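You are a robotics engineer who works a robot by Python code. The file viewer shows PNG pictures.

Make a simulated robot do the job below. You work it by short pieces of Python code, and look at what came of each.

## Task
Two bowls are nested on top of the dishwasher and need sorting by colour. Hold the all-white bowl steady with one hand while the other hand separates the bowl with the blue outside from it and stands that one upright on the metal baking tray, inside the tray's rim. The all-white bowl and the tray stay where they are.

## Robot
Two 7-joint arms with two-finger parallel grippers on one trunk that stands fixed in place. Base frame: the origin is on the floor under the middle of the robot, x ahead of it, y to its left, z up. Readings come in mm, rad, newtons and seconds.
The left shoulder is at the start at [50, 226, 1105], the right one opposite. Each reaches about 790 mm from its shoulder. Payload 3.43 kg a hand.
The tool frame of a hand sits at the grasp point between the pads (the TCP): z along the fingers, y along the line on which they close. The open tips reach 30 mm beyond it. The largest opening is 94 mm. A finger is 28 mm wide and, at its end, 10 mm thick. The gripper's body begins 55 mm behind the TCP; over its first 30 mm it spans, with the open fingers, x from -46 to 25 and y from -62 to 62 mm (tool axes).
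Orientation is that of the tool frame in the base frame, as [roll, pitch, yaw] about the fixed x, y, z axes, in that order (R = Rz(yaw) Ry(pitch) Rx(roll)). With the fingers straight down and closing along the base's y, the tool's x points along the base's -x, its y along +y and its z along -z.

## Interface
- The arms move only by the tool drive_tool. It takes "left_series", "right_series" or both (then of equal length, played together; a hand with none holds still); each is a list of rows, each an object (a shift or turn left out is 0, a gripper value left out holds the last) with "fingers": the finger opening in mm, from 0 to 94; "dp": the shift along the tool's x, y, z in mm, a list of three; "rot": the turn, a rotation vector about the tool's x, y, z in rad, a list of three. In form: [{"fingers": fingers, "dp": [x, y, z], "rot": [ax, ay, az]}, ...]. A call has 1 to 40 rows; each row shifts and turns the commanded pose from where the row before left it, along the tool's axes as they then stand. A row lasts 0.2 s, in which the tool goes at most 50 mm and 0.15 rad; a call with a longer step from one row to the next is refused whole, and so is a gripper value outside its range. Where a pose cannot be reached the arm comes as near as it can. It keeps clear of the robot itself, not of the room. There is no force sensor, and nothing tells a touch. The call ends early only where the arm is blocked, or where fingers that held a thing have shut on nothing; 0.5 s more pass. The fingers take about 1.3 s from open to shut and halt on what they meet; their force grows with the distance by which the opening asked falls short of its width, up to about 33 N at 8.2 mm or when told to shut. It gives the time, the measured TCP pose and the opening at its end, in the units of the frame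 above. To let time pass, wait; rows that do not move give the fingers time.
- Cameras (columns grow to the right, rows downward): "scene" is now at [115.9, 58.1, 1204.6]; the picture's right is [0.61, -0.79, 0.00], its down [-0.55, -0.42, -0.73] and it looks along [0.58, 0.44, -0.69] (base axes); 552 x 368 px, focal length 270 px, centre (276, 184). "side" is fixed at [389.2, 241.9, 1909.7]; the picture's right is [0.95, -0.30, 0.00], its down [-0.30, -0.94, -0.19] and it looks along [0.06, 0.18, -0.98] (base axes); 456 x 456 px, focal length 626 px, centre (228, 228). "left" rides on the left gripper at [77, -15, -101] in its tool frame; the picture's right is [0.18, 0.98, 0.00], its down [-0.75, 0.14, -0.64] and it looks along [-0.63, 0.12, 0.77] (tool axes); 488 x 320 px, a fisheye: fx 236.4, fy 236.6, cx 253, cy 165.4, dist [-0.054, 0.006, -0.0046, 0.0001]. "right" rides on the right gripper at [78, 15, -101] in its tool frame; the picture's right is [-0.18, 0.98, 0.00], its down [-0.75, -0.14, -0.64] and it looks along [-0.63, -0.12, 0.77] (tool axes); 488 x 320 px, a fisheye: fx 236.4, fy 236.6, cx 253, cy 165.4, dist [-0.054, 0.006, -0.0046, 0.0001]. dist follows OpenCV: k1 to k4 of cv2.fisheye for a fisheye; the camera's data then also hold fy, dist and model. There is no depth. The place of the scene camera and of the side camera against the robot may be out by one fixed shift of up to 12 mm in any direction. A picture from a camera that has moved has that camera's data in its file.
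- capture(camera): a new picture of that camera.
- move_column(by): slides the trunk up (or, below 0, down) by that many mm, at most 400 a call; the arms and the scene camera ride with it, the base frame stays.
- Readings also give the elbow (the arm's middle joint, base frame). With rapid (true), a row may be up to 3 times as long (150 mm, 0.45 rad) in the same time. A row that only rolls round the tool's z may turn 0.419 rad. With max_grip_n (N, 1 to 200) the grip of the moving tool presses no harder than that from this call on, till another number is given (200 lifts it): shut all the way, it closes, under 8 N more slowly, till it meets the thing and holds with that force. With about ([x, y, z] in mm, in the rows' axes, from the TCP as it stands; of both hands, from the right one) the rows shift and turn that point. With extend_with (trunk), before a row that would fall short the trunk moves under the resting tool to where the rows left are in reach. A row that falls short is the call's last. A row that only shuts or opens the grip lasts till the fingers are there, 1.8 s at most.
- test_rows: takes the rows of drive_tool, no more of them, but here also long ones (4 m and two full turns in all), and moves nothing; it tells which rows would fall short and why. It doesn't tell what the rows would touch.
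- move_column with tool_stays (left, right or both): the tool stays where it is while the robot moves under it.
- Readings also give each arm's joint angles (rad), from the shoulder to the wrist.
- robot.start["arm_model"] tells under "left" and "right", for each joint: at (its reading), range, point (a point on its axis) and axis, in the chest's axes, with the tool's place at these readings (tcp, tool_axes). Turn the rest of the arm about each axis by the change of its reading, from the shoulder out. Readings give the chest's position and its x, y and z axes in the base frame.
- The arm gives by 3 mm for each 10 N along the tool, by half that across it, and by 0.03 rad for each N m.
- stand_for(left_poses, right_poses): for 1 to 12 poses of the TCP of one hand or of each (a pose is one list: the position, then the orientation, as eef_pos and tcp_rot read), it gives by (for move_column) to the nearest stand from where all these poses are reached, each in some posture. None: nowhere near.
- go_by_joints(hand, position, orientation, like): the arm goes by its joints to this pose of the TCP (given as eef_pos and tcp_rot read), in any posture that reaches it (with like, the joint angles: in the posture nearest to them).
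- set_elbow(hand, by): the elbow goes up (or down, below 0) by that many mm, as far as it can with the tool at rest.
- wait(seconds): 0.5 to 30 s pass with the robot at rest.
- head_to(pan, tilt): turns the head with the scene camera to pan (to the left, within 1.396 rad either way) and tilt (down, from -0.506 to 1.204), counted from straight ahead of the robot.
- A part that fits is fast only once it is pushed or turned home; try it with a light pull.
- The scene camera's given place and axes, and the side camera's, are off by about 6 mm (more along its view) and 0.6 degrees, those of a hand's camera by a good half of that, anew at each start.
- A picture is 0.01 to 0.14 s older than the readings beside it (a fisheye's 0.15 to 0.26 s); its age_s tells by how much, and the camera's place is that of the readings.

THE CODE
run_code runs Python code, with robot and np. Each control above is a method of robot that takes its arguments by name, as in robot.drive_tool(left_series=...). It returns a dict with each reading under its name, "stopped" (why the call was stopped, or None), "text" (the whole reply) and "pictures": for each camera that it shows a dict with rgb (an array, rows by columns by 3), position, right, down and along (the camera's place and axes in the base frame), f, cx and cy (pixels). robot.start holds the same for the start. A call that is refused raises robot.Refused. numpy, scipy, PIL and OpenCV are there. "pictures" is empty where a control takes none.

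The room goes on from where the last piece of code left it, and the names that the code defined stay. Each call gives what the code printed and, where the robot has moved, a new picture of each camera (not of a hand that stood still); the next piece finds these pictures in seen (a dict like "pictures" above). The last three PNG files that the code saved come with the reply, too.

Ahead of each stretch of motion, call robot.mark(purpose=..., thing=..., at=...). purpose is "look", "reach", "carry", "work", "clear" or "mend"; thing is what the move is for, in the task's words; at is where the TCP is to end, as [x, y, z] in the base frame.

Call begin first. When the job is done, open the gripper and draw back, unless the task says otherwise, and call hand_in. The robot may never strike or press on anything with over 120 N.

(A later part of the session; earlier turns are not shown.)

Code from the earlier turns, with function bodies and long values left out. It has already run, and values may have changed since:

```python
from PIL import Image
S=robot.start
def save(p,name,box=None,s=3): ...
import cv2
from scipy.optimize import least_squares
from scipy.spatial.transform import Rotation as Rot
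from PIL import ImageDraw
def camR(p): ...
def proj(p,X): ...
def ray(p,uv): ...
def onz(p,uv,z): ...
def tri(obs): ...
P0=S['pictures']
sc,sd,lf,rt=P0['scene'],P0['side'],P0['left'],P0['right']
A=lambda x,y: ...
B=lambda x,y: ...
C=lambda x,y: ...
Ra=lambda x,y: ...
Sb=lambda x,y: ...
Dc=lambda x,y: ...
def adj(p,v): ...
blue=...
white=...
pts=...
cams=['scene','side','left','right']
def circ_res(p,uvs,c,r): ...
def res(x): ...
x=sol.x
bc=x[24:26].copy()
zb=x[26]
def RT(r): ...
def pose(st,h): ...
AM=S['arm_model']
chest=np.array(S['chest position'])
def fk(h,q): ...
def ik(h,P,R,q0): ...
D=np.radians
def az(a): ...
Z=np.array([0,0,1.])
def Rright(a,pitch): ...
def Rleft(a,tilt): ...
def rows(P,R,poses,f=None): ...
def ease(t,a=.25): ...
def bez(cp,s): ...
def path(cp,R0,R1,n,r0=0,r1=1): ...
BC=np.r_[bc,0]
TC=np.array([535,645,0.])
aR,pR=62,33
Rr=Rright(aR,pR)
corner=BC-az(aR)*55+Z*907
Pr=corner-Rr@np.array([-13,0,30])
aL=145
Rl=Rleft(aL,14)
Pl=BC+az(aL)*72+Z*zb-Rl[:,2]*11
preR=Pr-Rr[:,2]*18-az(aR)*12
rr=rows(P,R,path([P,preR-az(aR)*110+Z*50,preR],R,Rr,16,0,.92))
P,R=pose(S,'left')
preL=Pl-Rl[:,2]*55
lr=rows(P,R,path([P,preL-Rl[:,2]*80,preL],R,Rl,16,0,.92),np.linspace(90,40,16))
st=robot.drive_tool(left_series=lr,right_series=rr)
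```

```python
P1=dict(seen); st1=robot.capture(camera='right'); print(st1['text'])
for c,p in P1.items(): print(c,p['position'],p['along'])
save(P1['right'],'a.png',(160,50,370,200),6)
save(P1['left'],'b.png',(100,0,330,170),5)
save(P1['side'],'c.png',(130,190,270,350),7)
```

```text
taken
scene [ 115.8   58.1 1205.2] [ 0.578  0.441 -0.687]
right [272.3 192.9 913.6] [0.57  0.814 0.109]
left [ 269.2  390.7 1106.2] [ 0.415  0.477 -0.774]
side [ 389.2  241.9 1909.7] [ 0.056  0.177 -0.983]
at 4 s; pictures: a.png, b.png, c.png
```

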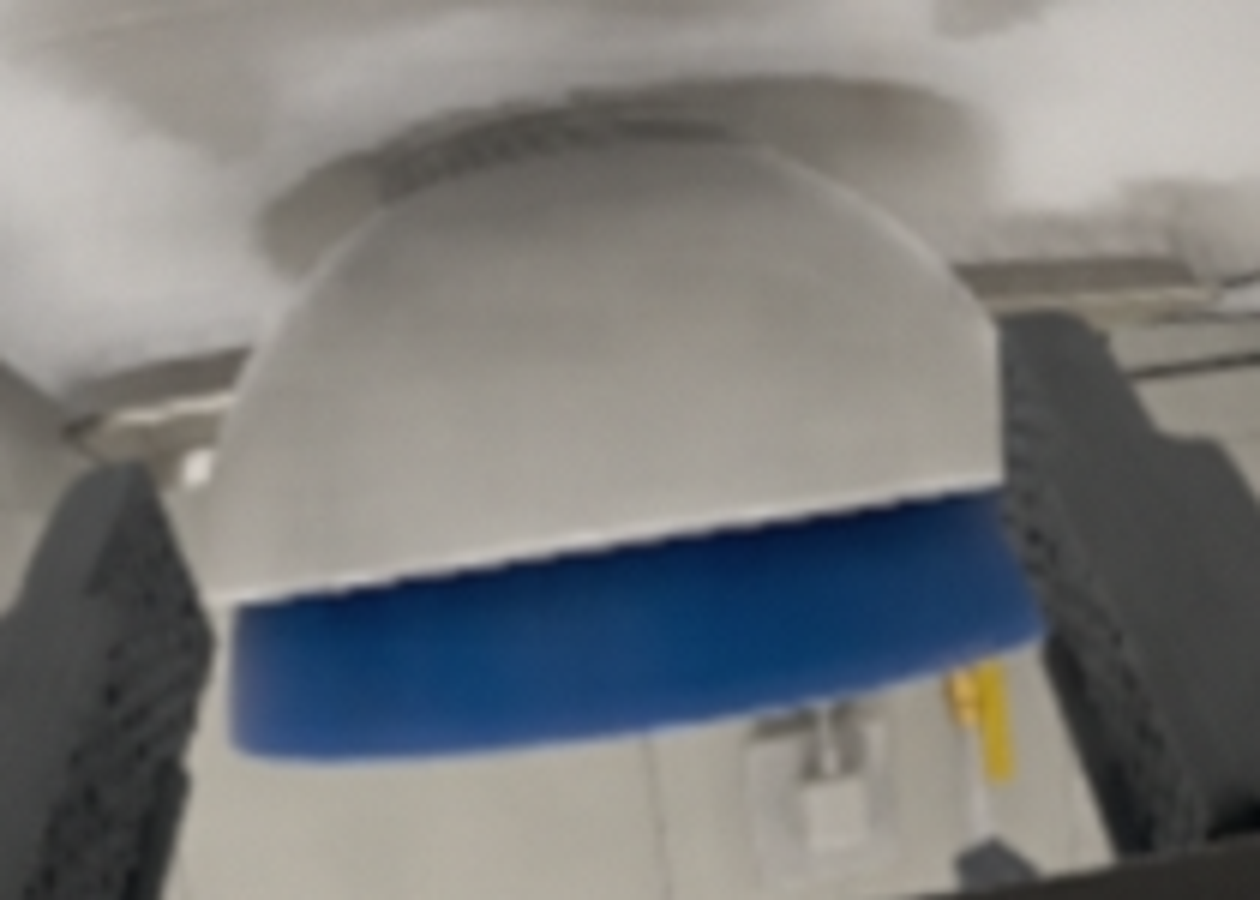

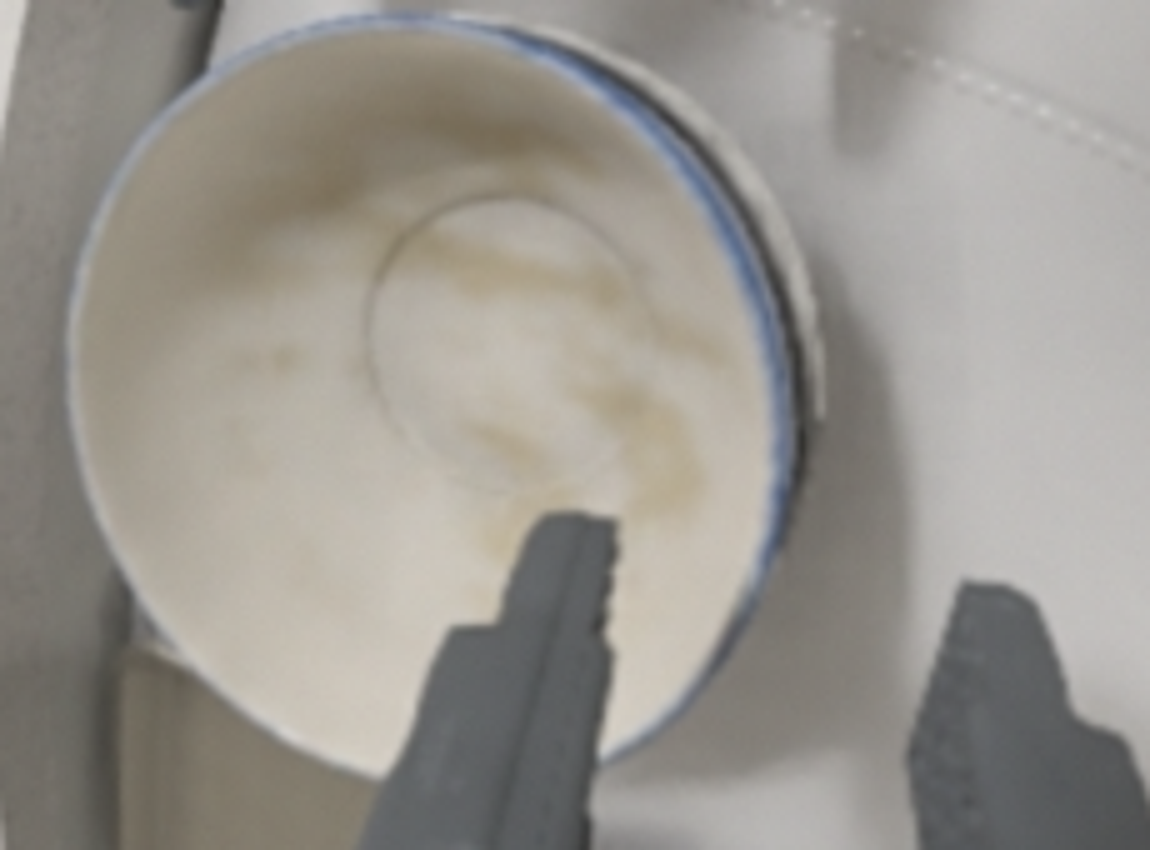

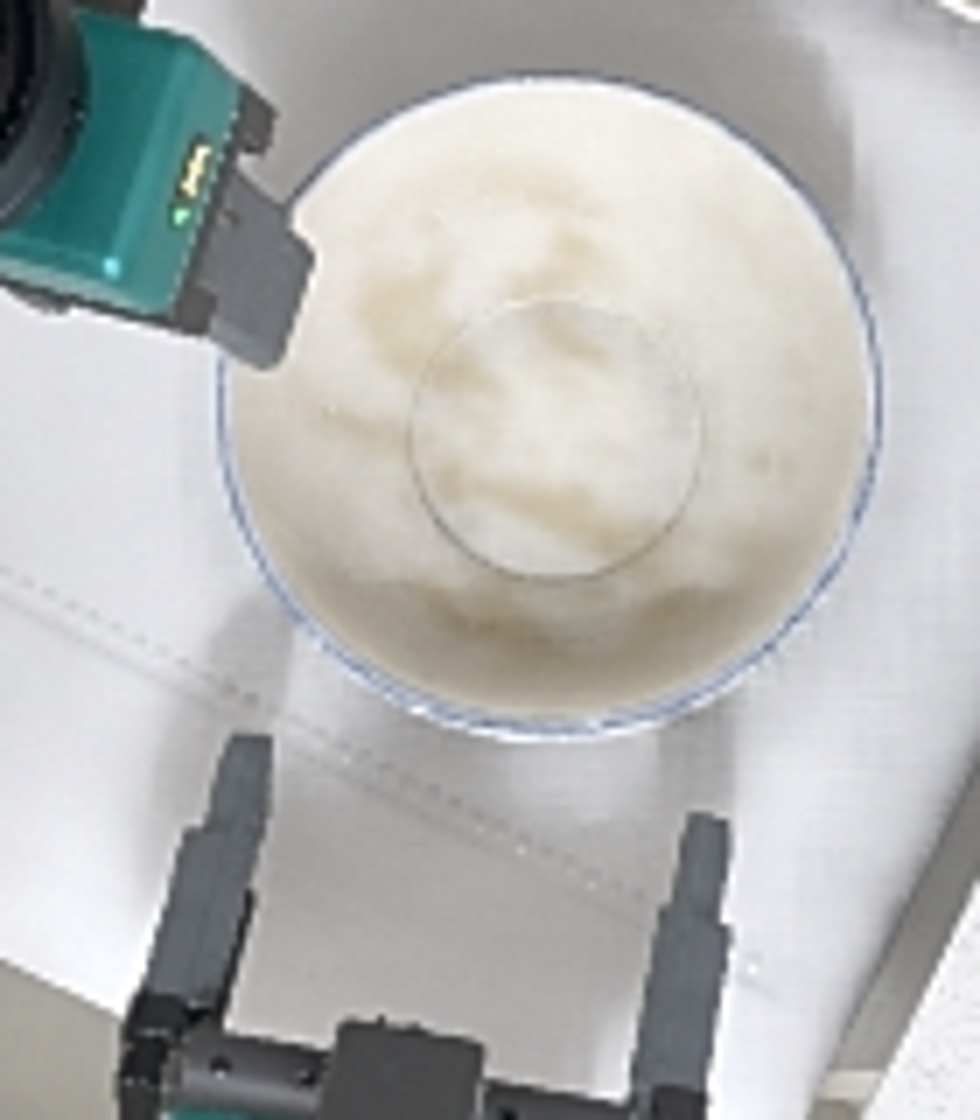

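```python
R1=lambda x,y:(160+x/6-.5,50+y/6-.5)
L1=lambda x,y:(100+x/5-.5,y/5-.5)
D1=lambda x,y:(130+x/7-.5,190+y/7-.5)
L0=lambda x,y:(80+x/3-.5,80+y/3-.5)
M=lambda F,l:[F(*a) for a in l]
states=[S,st];pics=[P0,P1]
oblue={(0,c):v for c,v in blue.items() if c!='side'}
oblue[(1,'side')]=M(D1,[(550,70),(680,92),(790,175),(860,280),(884,400),(862,520),(790,630),(680,708),(550,735),(430,710),(320,640),(245,530),(216,390),(320,170),(420,98)])
oblue[(1,'left')]=M(L1,[(400,13),(290,33),(190,88),(110,190),(68,330),(78,470),(130,590),(220,695),(330,765),(660,730),(735,630),(779,500),(780,380),(742,260),(670,145),(580,70)])
oblue[(1,'right')]=M(R1,[(260,755),(350,765),(450,761),(550,752),(650,737),(750,718),(850,696),(950,669),(1020,647)])
owhite={(0,c):v for c,v in white.items()}
owhite[(1,'right')]=M(R1,[(250,606),(350,591),(450,574),(550,557),(650,539),(750,523),(850,507),(950,491)])
owhite[(1,'left')]=M(L1,[(560,36),(640,70),(710,126),(770,200),(808,280),(826,370)])
# fingertip corners: (state, camera, hand, sign x, sign y, uv)
tips=[(1,'right','right',1,-1,R1(142,462)),(1,'right','right',-1,-1,R1(216,640)),(1,'right','right',1,1,R1(997,318)),(1,'right','right',-1,1,R1(1003,520)),
(0,'left','left',1,-1,L0(298,56)),(0,'left','left',1,1,L0(757,134)),(0,'left','left',-1,1,L0(716,232)),
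(1,'left','left',1,-1,L1(618,519)),(1,'left','left',1,1,L1(962,580)),(1,'left','left',-1,1,L1(906,760)),
(1,'side','right',-1,1,D1(273,736)),(1,'side','right',-1,-1,D1(688,812))]
def unpack(v):
    ns=len(states)
    mount={c:v[6*i:6*i+6] for i,c in enumerate(cams)}
    tp={};cm={}
    for k in range(ns):
        for j,h in enumerate(('left','right')):
            e=v[48+12*k+6*j:54+12*k+6*j];P,R=pose(states[k],h)
            Pt,Rt=P+e[:3],Rot.from_rotvec(e[3:]).as_matrix()@R;tp[k,h]=(Pt,Rt)
            if h in pics[k]:
                q=dict(pics[k][h]);q['position']=Pt+Rt@(MP[h]+mount[h][:3])
                Mx=Rt@Rot.from_rotvec(mount[h][3:]).as_matrix()@MR[h]
                q['right'],q['down'],q['along']=Mx.T;cm[k,h]=q
        for c in ('scene','side'): cm[k,c]=adj(pics[k][c],mount[c])
    return mount,tp,cm
MP={};MR={}
for h in ('left','right'):
    a=[];b=[]
    for k in (0,1):
        P,R=pose(states[k],h);a.append(R.T@(pics[k][h]['position']-P));b.append(R.T@camR(pics[k][h]).T)
    print(h,a,Rot.from_matrix(b[0].T@b[1]).as_rotvec())
    MP[h]=np.mean(a,0);MR[h]=Rot.from_matrix(b).mean().as_matrix()
def res2(v):
    mount,tp,cm=unpack(v);r=[]
    for i,c in enumerate(cams):
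        sp,sr=(7,.008) if i<2 else (2.5,.005)
        r+=list(mount[c][:3]/sp)+list(mount[c][3:]/sr)
    r+=list((v[48:].reshape(-1,6)/[1,1,1,.003,.003,.003]).ravel())
    b=v[24:28];w=v[28:32];tw,tz,tx,ty=v[32:36]
    r+=[(tw-13)/1,(tz-30)/.5,tx/.5,ty/.5,(b[0]-w[0])/1,(b[1]-w[1])/1]
    for k in oblue: r+=list(np.array(circ_res(cm[k],oblue[k],b[:3],b[3]))/.7)
    for k in owhite: r+=list(np.array(circ_res(cm[k],owhite[k],w[:3],w[3]))/.7)
    for uv,cc in ((R1(198,600),w),(R1(230,738),b),(R1(1044,630),b)):
        o,d=ray(cm[1,'right'],uv);d=d[:2]/np.linalg.norm(d[:2]);e=cc[:2]-o[:2];r.append((abs(d[0]*e[1]-d[1]*e[0])-cc[3])/.6)
    for k,c,h,sx,sy,uv in tips:
        P,R=tp[k,h];r+=list((proj(cm[k,c],P+R@[sx*tw+tx,sy*(states[k][h+'_finger_gap']/2+ty),tz])[0]-uv)/.6)
    for j,k in enumerate(pts):
        X=v[36+3*j:39+3*j]
        for c,uv in pts[k].items(): r+=list((proj(cm[0,c],X)[0]-uv)/1.2)
    return np.array(r)
v0=np.r_[x[:12],np.zeros(12),x[24:28],x[24:26],x[28:30],13,30,0,0,x[30:],np.zeros(24)]
xs=np.r_[[1,1,1,.002,.002,.002]*4,np.ones(24),[1,1,1,.002,.002,.002]*4]
s=least_squares(res2,v0,x_scale=xs);v=s.x
print(v[:24].reshape(4,6));print(v[24:36].reshape(3,4));print(v[36:48].reshape(4,3));print(v[48:].reshape(-1,6));print(s.cost,len(s.fun))
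mount,tp,cm=unpack(v)
print(np.round(s.fun[-57:-30],1))
sil2=M(R1,[(385,208),(330,258),(280,320),(245,380),(220,450),(205,520),(770,150),(830,180),(890,215),(950,268),(990,320)])
for uv in sil2:
    o,d=ray(cm[1,'right'],uv);t=((v[28:30]-o[:2])@d[:2])/(d[:2]@d[:2]);X=o+t*d;print(round(X[2],1),round(np.linalg.norm(X[:2]-v[28:30]),1))
```

```text
left [array([  78.723,  -14.734, -100.128]), array([  77.577,  -13.938, -100.954])] [-0.003 -0.    -0.002]
right [array([  78.391,   14.712, -102.262]), array([  78.381,   13.632, -101.659])] [ 0.    -0.002 -0.002]
[[-8.73   6.028 -6.764  0.     0.013  0.009]
 [-3.332  1.617 -6.379  0.001  0.006 -0.006]
 [-4.303  0.371  3.985  0.005  0.001 -0.001]
 [ 3.372 -0.615 -4.178 -0.001 -0.001  0.001]]
[[398.841 399.901 939.085  73.845]
 [398.71  401.305 915.426  74.816]
 [ 13.468  29.607  -0.104   1.11 ]]
[[318.616 693.001 863.898]
 [578.467 424.93  858.923]
 [758.421 596.889 868.601]
 [398.398 208.736 909.595]]
[[ 0.166  0.635 -0.598 -0.     0.     0.   ]
 [ 0.502  0.125  0.054 -0.001 -0.    -0.001]
 [ 1.653  0.148  0.96  -0.001 -0.001  0.001]
 [-2.075 -1.064 -0.147 -0.001 -0.001  0.002]]
57.64907899600848 221
[ 0.9  0.6  0.3 -2.1 -3.5  0.5 -0.9  0.4  0.3 -0.9 -0.  -1.1  0.7  0.2 -0.3 -0.1  0.3 -0.3  0.3 -0.3  0.5  0.3  0.3  0.5 -1.4 -1.4  0.5]
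849.2 32.6
857.2 43.5
867.3 53.8
877.2 61.3
888.7 67.3
900.1 71.7
849.9 37.5
857.5 47.0
865.9 56.2
877.1 64.8
887.1 70.0
at 4 s; pictures: none, as the robot has not moved
```

```python
Pt,Rt=tp[1,'right']
u,l=az(aR),az(aR+90)
cn=Pt+Rt@[-13.5,0,29.7]
print('corner',cn,'to white centre: along',(v[28:31]-cn)@u,'lat',(v[28:31]-cn)@l,'dz',v[30]-cn[2],'blue',(v[24:27]-cn)@u,(v[24:27]-cn)@l)
print('tool y',Rt[:,1],l)
p=cm[1,'side']
a=onz(p,D1(273,736),cn[2]);b=onz(p,D1(688,812),cn[2]);print(a,b,np.linalg.norm(a-b),np.degrees(np.arctan2(*(a-b)[1::-1])))
f=least_squares(lambda w:circ_res(p,oblue[1,'side'],[w[0],w[1],v[26]],w[2]),[398,400,74]).x;print(f)
e=np.r_[f[:2],0]-(a+b)/2;print(e@u,e@l)
# right camera alone: bearings
p=cm[1,'right']
for nm,uv in (('wl',R1(198,600)),('bl',R1(230,738)),('br',R1(1044,630)),('tip-',R1(216,640)),('tip+',R1(1003,520)),('tip-lo',R1(142,462)),('tip+lo',R1(997,318))):
    o,d=ray(p,uv);print(nm,np.degrees(np.arctan2(d@l,d@u)),(o-cn)@l,(o-cn)@u)
Pt,Rt=tp[1,'left'];print('left',Pt,Rt.T@(v[24:27]+az(aL)*72-Pt))
```

```text
corner [357.398 326.947 918.625] to white centre: along 85.04926300684171 lat -1.5676507038616694 dz -3.1988503443828904 blue 83.87058175403139 -2.3424476301871517
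tool y [-0.884  0.468  0.001] [-0.883  0.469  0.   ]
[316.337 349.407 918.625] [399.575 304.536 918.625] 94.56175564454385 151.67223706136747
[398.615 399.972  74.323]
83.54347237901258 -1.6283360983894017
wl -20.7347419321398 13.209735201816592 -165.84668071803753
bl -20.423552201030578 13.209735201816592 -165.84668071803753
br 13.097873130824489 13.209735201816592 -165.84668071803753
tip- -20.283709615582048 13.209735201816592 -165.84668071803753
tip+ 12.016626826528993 13.209735201816592 -165.84668071803753
tip-lo -22.121128003160486 13.209735201816592 -165.84668071803753
tip+lo 13.097536717116538 13.209735201816592 -165.84668071803753
left [ 323.753  448.148 1005.56 ] [-3.719 -0.738 68.646]
at 4 s; pictures: none, as the robot has not moved
```

```python
Pt,Rt=tp[1,'right']
tgt=Pt+u*28.3-l*2.2-Z*15
robot.mark(purpose='reach',thing='all-white bowl',at=[float(a) for a in tgt])
rr=rows(Pt,Rt,path([Pt,Pt+u*12-l*2-Z*12,tgt],Rt,Rt,5))+[{'dp':[0,0,0]},{'fingers':78}]
st2=robot.drive_tool(right_series=rr,max_grip_n=5)
print(st2['text'],tgt)
```

```text
time_s: 6.5
left_eef_pos: [322.2, 448.0, 1004.7]
left_tcp_rot: [-2.901, -0.003, -2.181]
left_finger_gap: 39.8
left_joint angles: [0.71, 1.962, -0.648, 2.012, 1.983, -1.318, 1.136]
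left_elbow: [-5.0, 510.9, 1194.2]
right_eef_pos: [356.7, 320.2, 907.5]
right_tcp_rot: [3.138, 0.99, -2.066]
right_finger_gap: 78.3
right_joint angles: [1.623, -0.386, -1.916, 1.436, -2.545, 0.672, -1.728]
right_elbow: [323.4, -94.8, 1112.7]
right joints allow a turn about the tool's z of: [2.094, -1.396]
trunk travel left (down, up): [-133.0, 134.0]
chest position: [-1.2, 0.7, 1105.4]
chest axes: [[1.0, 0.0, 0.0], [0.0, 1.0, 0.0], [0.0, 0.0, 1.0]]
head pan, tilt: [0.653, 0.757] [357.553 322.391 908.553]
at 6 s; pictures: scene, right, side
```

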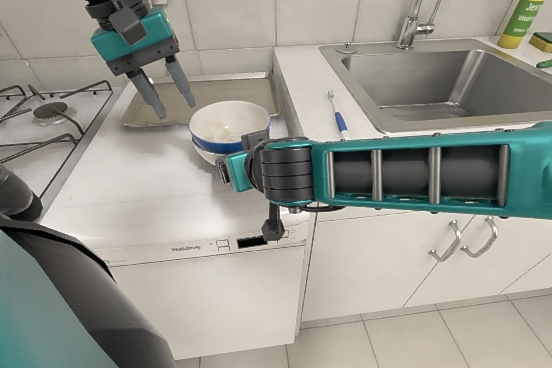

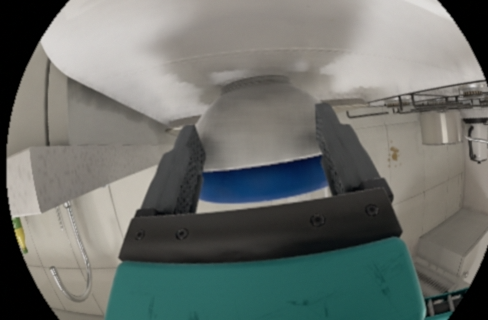

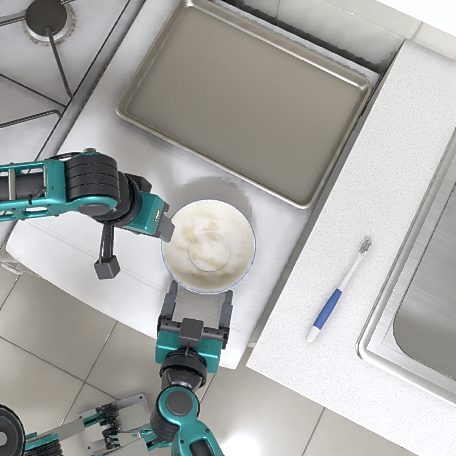

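```python
P2=dict(seen); P2['left']=robot.capture(camera='left')['pictures']['left']
save(P2['right'],'a.png',(160,60,370,210),6)
save(P2['left'],'b.png',(100,0,330,170),5)
save(P2['side'],'c.png',(130,190,270,350),7)
from scipy.ndimage import map_coordinates
def rimfit(p,c,z,r=73.5,rng=6,angs=None,thr=8):
    im=np.asarray(p['rgb']).astype(float);bl=im[...,2]-im[...,0];out=[]
    for a in (angs if angs is not None else range(0,360,4)):
        rs=np.arange(r-rng,r+rng,.2);X=np.r_[c,z]+rs[:,None]*az(a);U=proj(p,X)
        val=map_coordinates(bl,[U[:,1],U[:,0]],order=1);m=val.max();base=max(val[0],val[-1])
        if m-base<thr: continue
        w=np.clip(val-(m+base)/2,0,None);out.append((X*w[:,None]).sum(0)[:2]/w.sum())
    out=np.array(out)
    s=least_squares(lambda w:np.linalg.norm(out-w[:2],axis=1)-w[2],[c[0],c[1],r],loss='soft_l1',f_scale=.4)
    return s.x,len(out),round(s.fun.std(),2)
def withrgb(c,p): q=dict(c);q['rgb']=p['rgb'];return q
for PP in (P1,P2):
    print(rimfit(withrgb(cm[1,'side'],PP['side']),[399,401],939),rimfit(withrgb(cm[1,'left'],PP['left']),[399,401],939))
```

```text
(array([398.128, 399.678,  73.554]), 83, np.float64(0.16)) (array([398.529, 399.727,  73.307]), 63, np.float64(0.22))
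(array([399.071, 402.161,  73.532]), 83, np.float64(0.15)) (array([400.046, 401.428,  73.329]), 63, np.float64(0.3))
at 6 s; pictures: a.png, b.png, c.png
```

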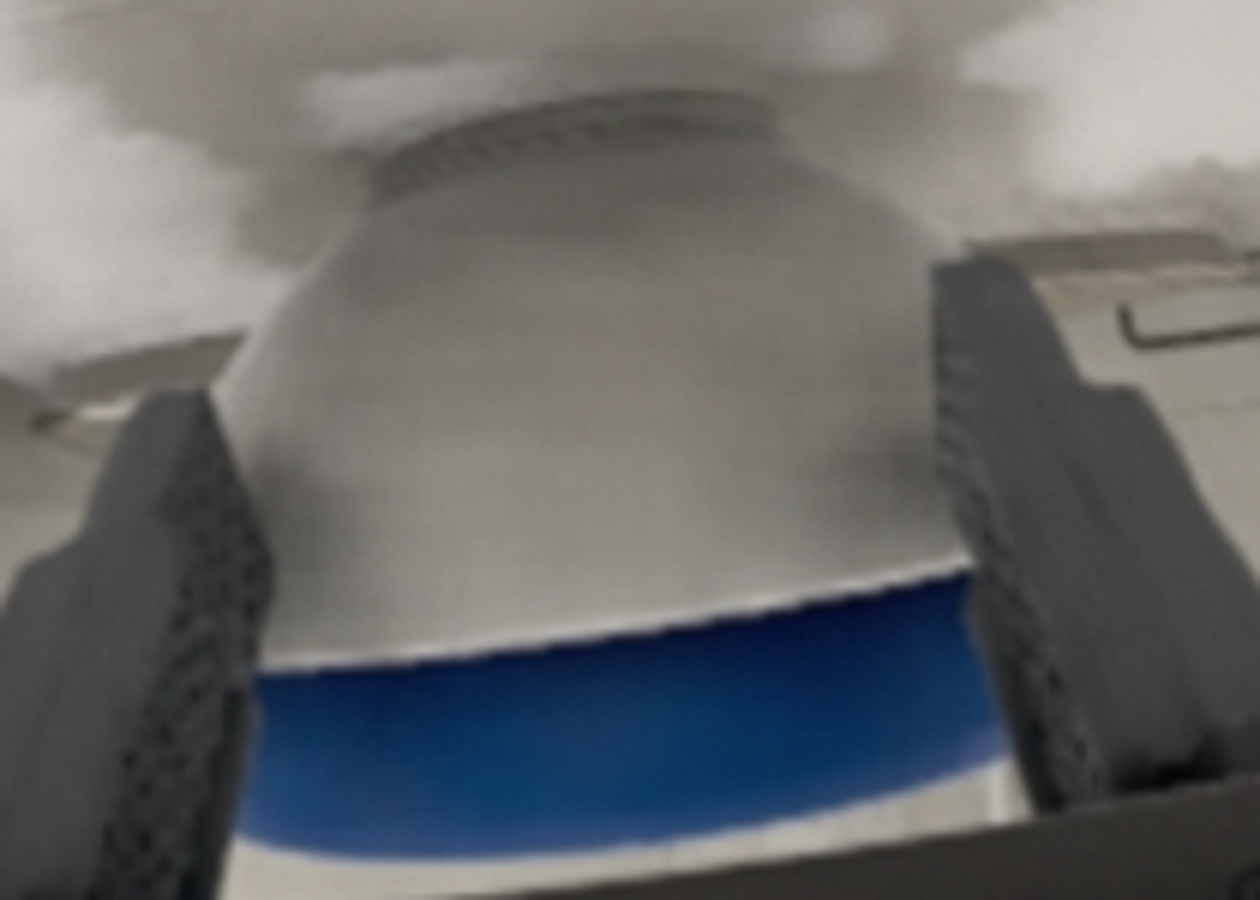

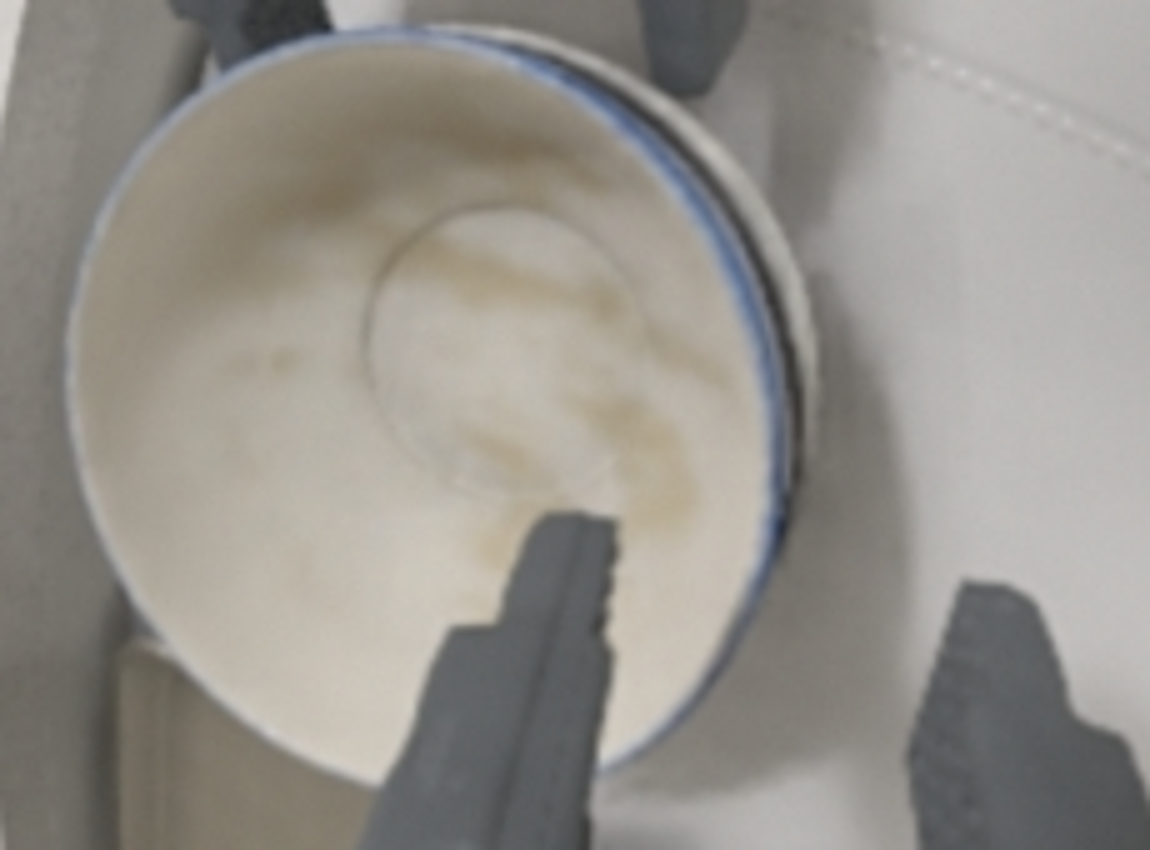

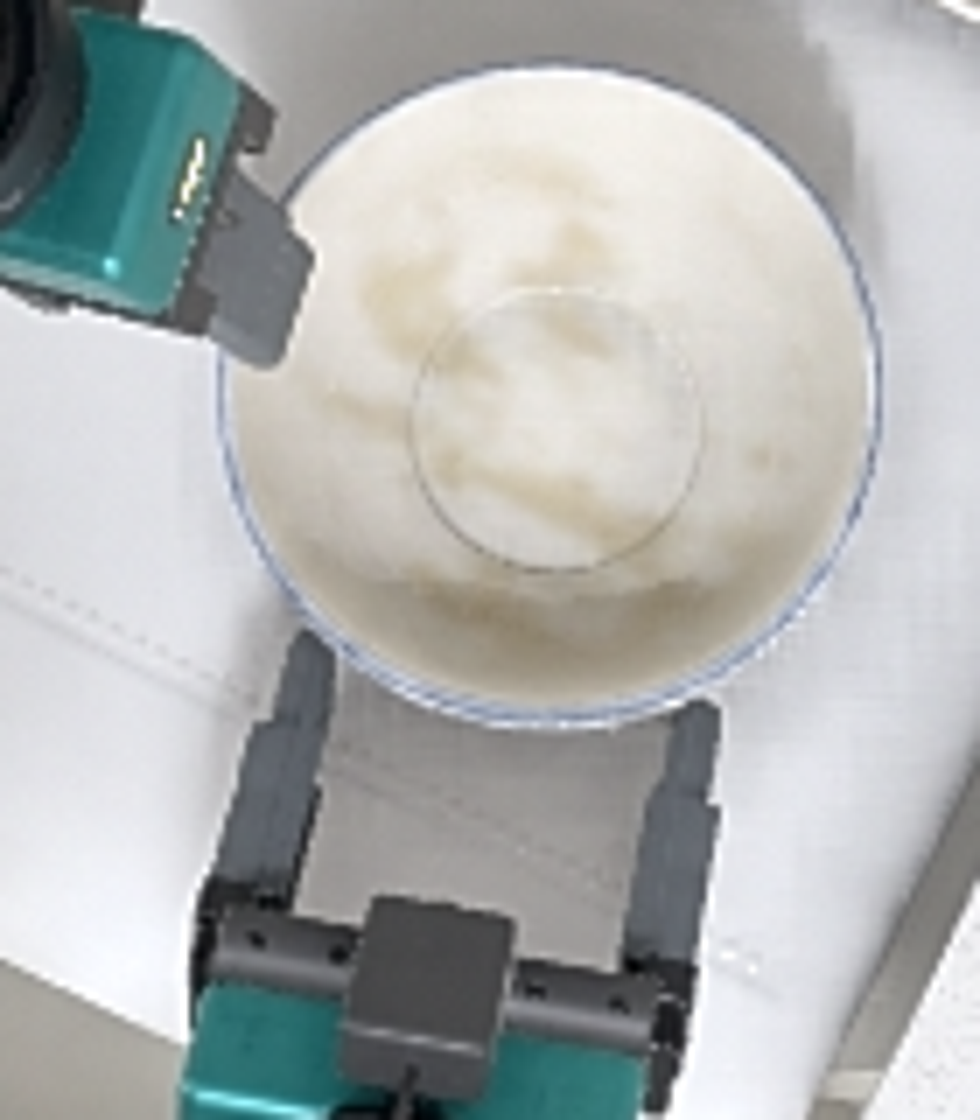

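```python
def rect(p,c,side,rs,zs):
    o=np.array(p['position']);e=np.r_[c,0][:2]-o[:2];d=np.linalg.norm(e);e/=d;n=np.array([-e[1],e[0]])*side
    RR,ZZ=np.meshgrid(rs,zs);sn=RR/d
    XY=np.array(c)+RR[...,None]*(n*np.sqrt(1-sn**2)[...,None]-e*sn[...,None])
    U=proj(p,np.c_[XY.reshape(-1,2),ZZ.ravel()]).astype(np.float32).reshape(*RR.shape,2)
    return cv2.remap(np.asarray(p['rgb']).astype(np.uint8),U[...,0],U[...,1],cv2.INTER_CUBIC)
rs=np.arange(55,85,1/14);zs=np.arange(945,885,-1/14)
im=Image.fromarray(rect(cm[1,'right'],v[24:26],-1,rs,zs));d=ImageDraw.Draw(im)
for r_ in range(55,85,5): d.line([((r_-55)*14,0),((r_-55)*14,900)],fill=(255,0,0));d.text(((r_-55)*14+2,2),str(r_),fill=(255,0,0))
for z_ in range(890,945,5): d.line([(0,(945-z_)*14),(20,(945-z_)*14)],fill=(255,0,0));d.text((22,(945-z_)*14),str(z_),fill=(255,0,0))
im.save('a.png')
# polar view of the white rim from the left camera
p=withrgb(cm[1,'left'],P1['left']);aa=np.arange(140,250,.15);rs=np.arange(60,85,1/20)
X=np.array([np.r_[v[28:31]]+r_*az(a) for r_ in rs for a in aa]);U=proj(p,X).astype(np.float32).reshape(len(rs),len(aa),2)
im=Image.fromarray(cv2.remap(np.asarray(p['rgb']).astype(np.uint8),U[...,0],U[...,1],cv2.INTER_CUBIC));d=ImageDraw.Draw(im)
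for r_ in range(60,85,5): d.line([(0,(r_-60)*20),(900,(r_-60)*20)],fill=(255,0,0));d.text((2,(r_-60)*20),str(r_),fill=(255,0,0))
im.save('b.png')
save(P2['scene'],'c.png',(125,60,205,125),12)
P,R=pose(st2,'right')
W=np.array([399.7,403.2,0])
for a_,p_ in ((66,40),(72,44),(76,47),(80,50)):
    Rn=Rright(a_,p_);Pn=W-az(a_)*54+Z*917-Rn@[-13.5,0,29.7]
    q,e=ik('right',Pn,Rn,np.array(st2['right_joint angles']))
    print(a_,p_,q,round(e,2),fk('right',q)[2][3],robot.test_rows(right_series=rows(P,R,path([P,Pn+Z*10,Pn],R,Rn,7)))['text'])
```

```text
66 40 [ 1.667 -0.391 -1.846  1.341 -2.147  0.63  -2.135] 0.01 [ 321.987  -91.447 1126.376] every row is in reach
72 44 [ 1.608 -0.368 -1.763  1.263 -1.902  0.662 -2.538] 0.02 [ 325.555  -97.426 1111.962] every row is in reach
76 47 [ 1.523 -0.368 -1.651  1.19  -1.817  0.773 -2.804] 0.02 [ 325.116  -97.156 1090.689] every row is in reach
80 50 [ 1.557 -0.391 -1.66   1.109 -1.643  0.795 -2.992] 0.98 [ 322.425  -90.82  1099.697] every row is in reach
at 6 s; pictures: scene, side, a.png, b.png, c.png
```

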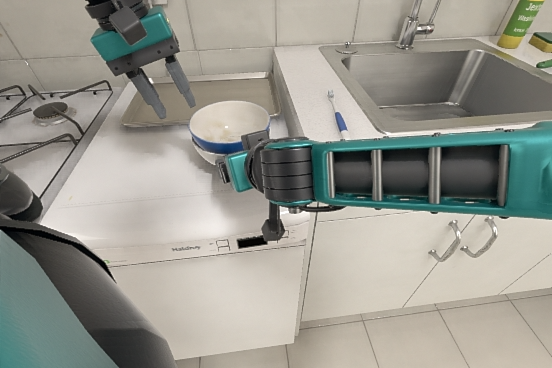

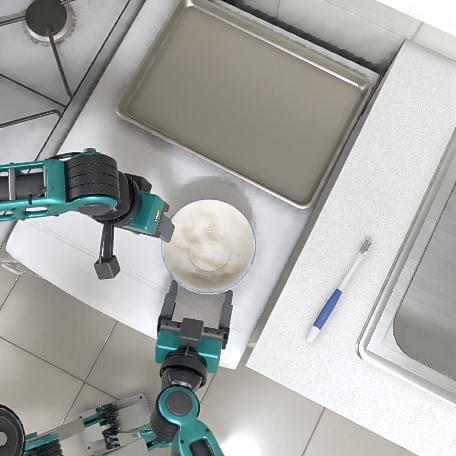

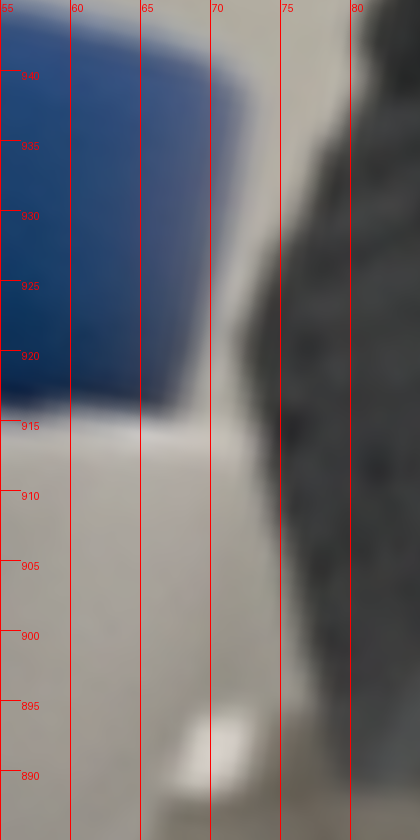

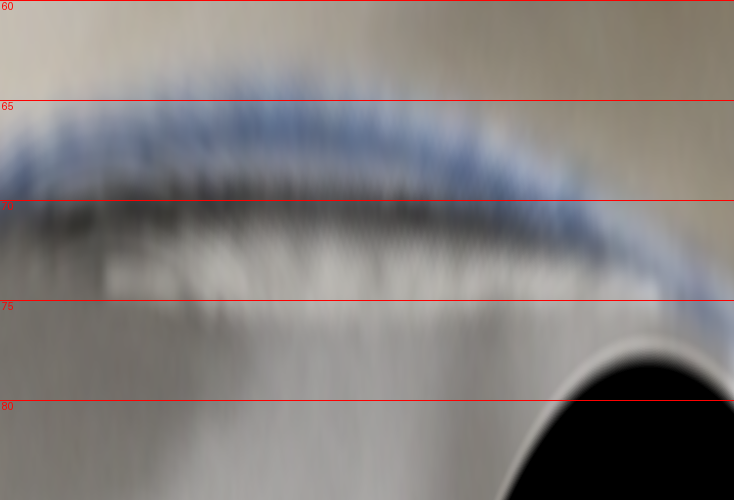

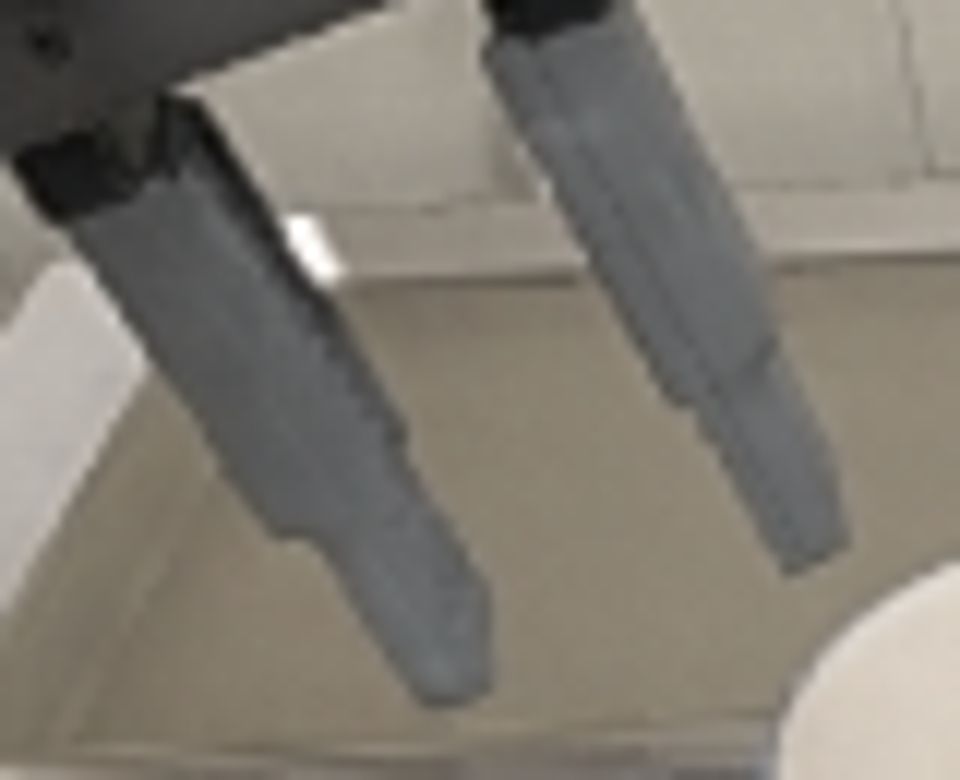

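```python
CO=np.array([-13.5,0,29.7])
cmdR=(tgt.copy(),Rt.copy())
c0=tgt+Rt@CO; W=c0+u*59.3+Z*11.8; print(W)
dR=Rright(aR,pR).T@Rt
def rpose(a,p,al,h,lat=0):
    Rn=Rright(a,p)@dR; return W-az(a)*al+az(a+90)*lat+Z*h-Rn@CO,Rn
ps=[]
for i in range(1,8):
    s_=ease(i/7);al,h=bez([(59.3,-11.8),(66,-3),(64,11),(56.3,9)],s_)
    ps.append(rpose(62+8*s_,33+10*s_,al,h))
robot.mark(purpose='mend',thing='all-white bowl',at=[float(a) for a in rpose(70,43,54.5,3.5)[0]])
st3=robot.drive_tool(right_series=rows(*cmdR,ps,88));cmdR=ps[-1]
print(st3['text'],cmdR[0],Rot.from_matrix(cmdR[1]).as_euler('xyz'))
def snap(): return {c:robot.capture(camera=c)['pictures'][c] for c in cams}
P3=snap()
save(P3['right'],'a.png',(160,50,370,200),6)
save(P3['left'],'b.png',(100,0,330,170),5)
save(P3['side'],'c.png',(130,190,270,350),7)
print(rimfit(withrgb(cm[1,'side'],P3['side']),[399,401],939),rimfit(withrgb(cm[1,'left'],P3['left']),[399,401],939))
```

```text
[400.466 403.26  915.425]
time_s: 8.2
left_eef_pos: [322.2, 447.9, 1004.8]
left_tcp_rot: [-2.901, -0.003, -2.181]
left_finger_gap: 39.8
left_joint angles: [0.71, 1.962, -0.649, 2.014, 1.983, -1.314, 1.136]
left_elbow: [-7.5, 513.1, 1196.6]
right_eef_pos: [371.4, 320.0, 933.8]
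right_tcp_rot: [-3.138, 0.822, -1.918]
right_finger_gap: 88.0
right_joint angles: [1.717, -0.379, -1.845, 1.311, -1.911, 0.592, -2.365]
right_elbow: [325.1, -98.1, 1141.4]
right joints allow a turn about the tool's z of: [3.316, -0.698]
trunk travel left (down, up): [-133.0, 134.0]
chest position: [-0.2, -0.4, 1105.4]
chest axes: [[1.0, 0.0, 0.0], [0.0, 1.0, 0.0001], [0.0, -0.0001, 1.0]]
head pan, tilt: [0.653, 0.757] [370.712 321.289 934.878] [ 3.139  0.818 -1.92 ]
(array([399.022, 401.758,  73.582]), 82, np.float64(0.21)) (array([399.843, 401.1  ,  73.239]), 56, np.float64(0.26))
at 8 s; pictures: scene, right, side, a.png, b.png, c.png
```

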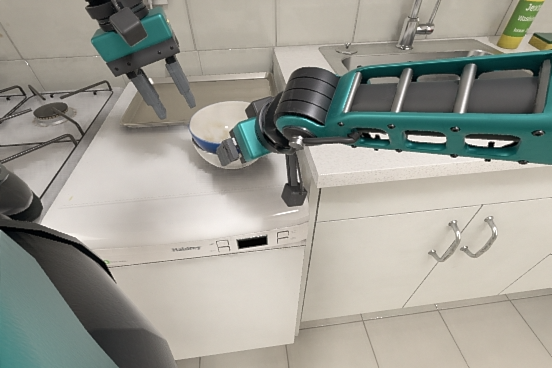

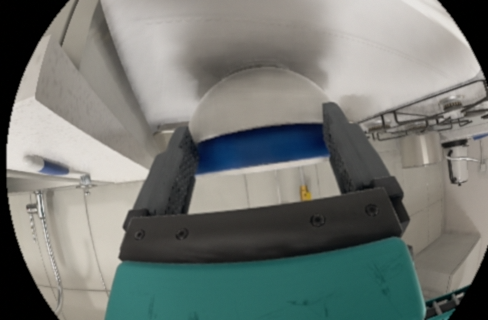

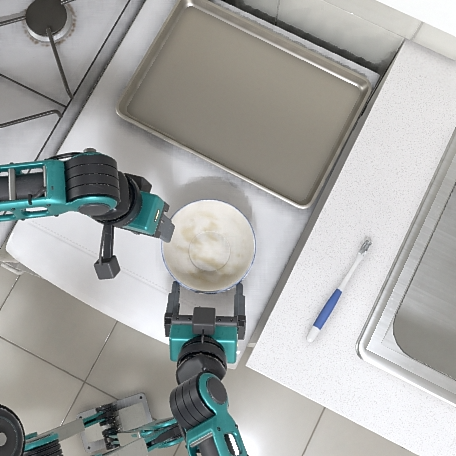

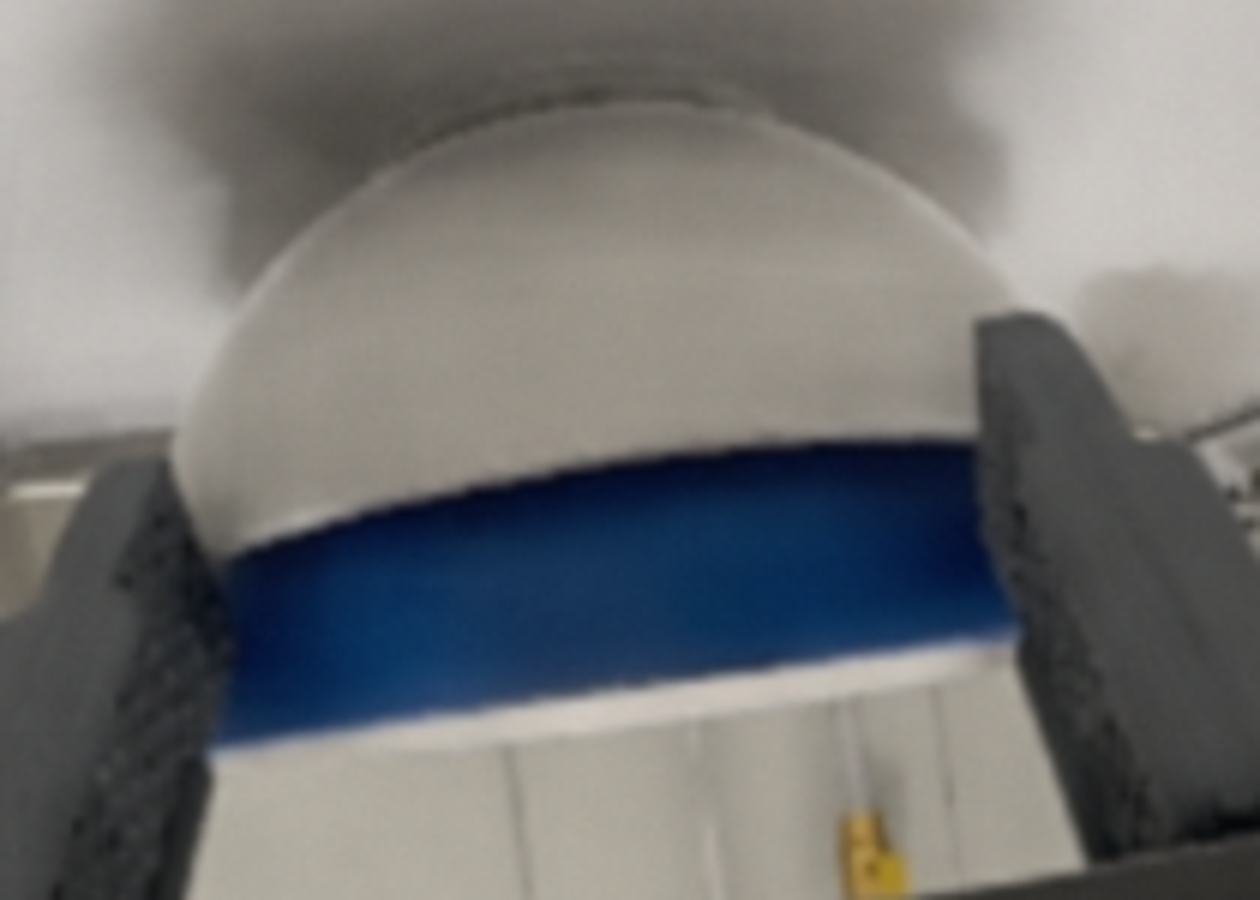

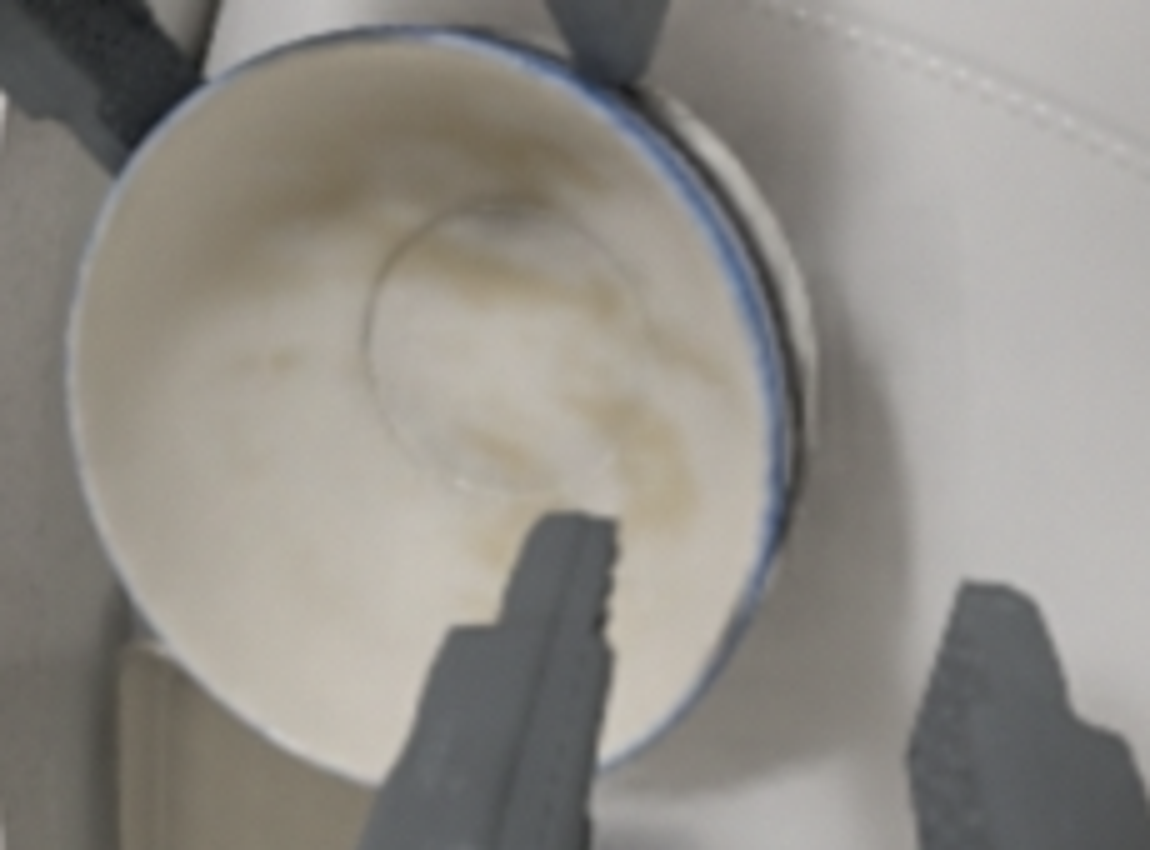

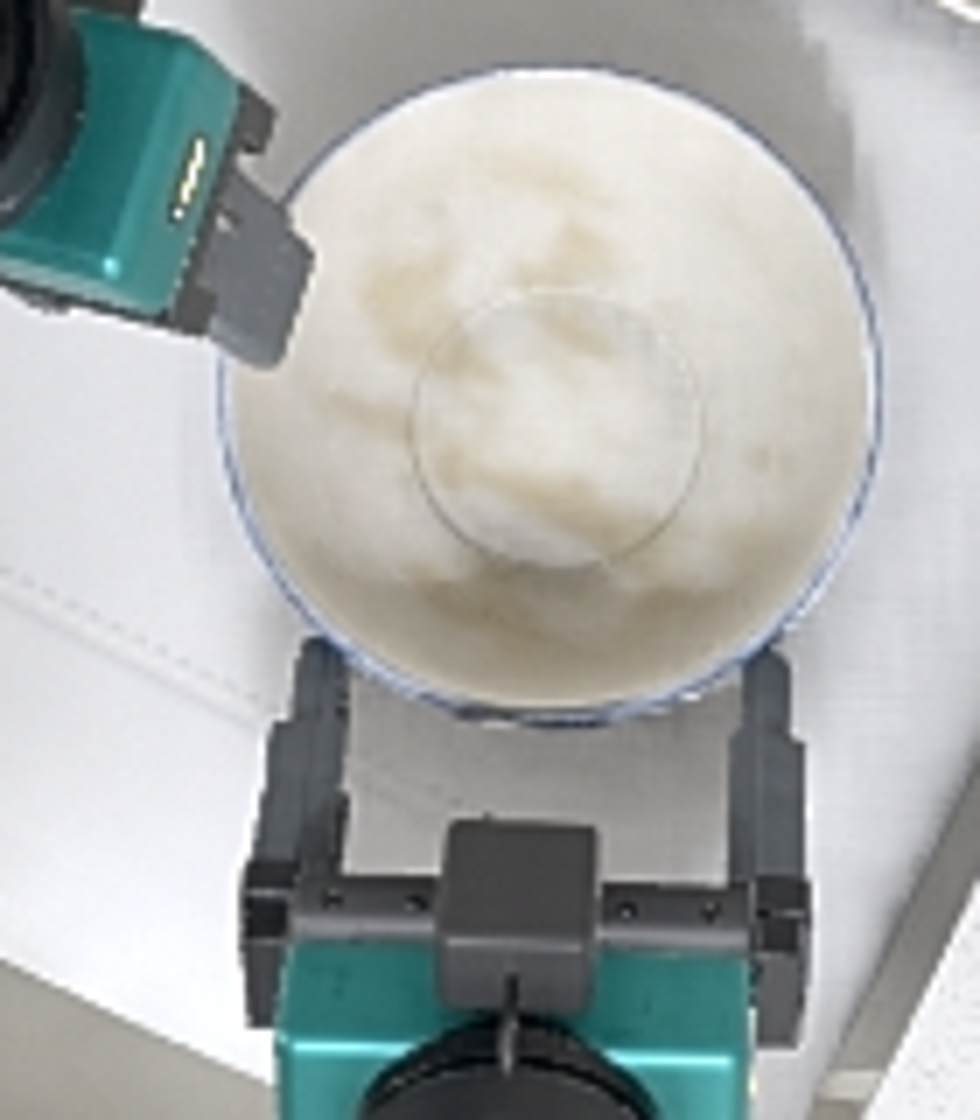

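```python
def handcam(h,P,R,p):
    q=dict(p);q['position']=P+R@(MP[h]+mount[h][:3])
    q['right'],q['down'],q['along']=(R@Rot.from_rotvec(mount[h][3:]).as_matrix()@MR[h]).T;return q
def fingers(P,R,g):
    L=[]
    for s_ in (-1,1):
        L.append([P+R@[xx,s_*g/2,zz] for xx,zz in ((-13.5,0),(-13.5,29.7),(13.5,29.7),(13.5,0))])
        L.append([P+R@[-13.5,s_*(g/2+yy),zz] for yy,zz in ((0,29.7),(10,29.7),(13,5))])
    return L
def circ(c,r): return [np.array(c)+r*az(a) for a in range(0,361,5)]
def over(p,lines,box,s):
    im=Image.fromarray(np.asarray(p['rgb']).astype(np.uint8)).crop(box);im=im.resize((im.width*s,im.height*s),Image.BICUBIC);d=ImageDraw.Draw(im)
    for L in lines: d.line([tuple(a) for a in (proj(p,np.array(L))+.5-box[:2])*s],fill=(255,0,0))
    return im
def stack(ims,name):
    o=Image.new('RGB',(max(i.width for i in ims),sum(i.height for i in ims)));y=0
    for i in ims:o.paste(i,(0,y));y+=i.height
    o.save(name)
cases=[(P2,tgt,Rt,78.3),(P3,*cmdR,88)]
stack([over(withrgb(cm[1,'side'],PP['side']),fingers(P,R,g),(155,268,255,318),10) for PP,P,R,g in cases],'a.png')
stack([over(withrgb(cm[1,'left'],PP['left']),fingers(P,R,g)+[circ(W,74.8)],(180,0,270,40),12) for PP,P,R,g in cases],'b.png')
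stack([over(handcam('right',P,R,PP['right']),fingers(P,R,g)+[circ(W,74.8)],(170,95,350,185),6) for PP,P,R,g in cases],'c.png')
```

```text
at 8 s; pictures: a.png, b.png, c.png
```

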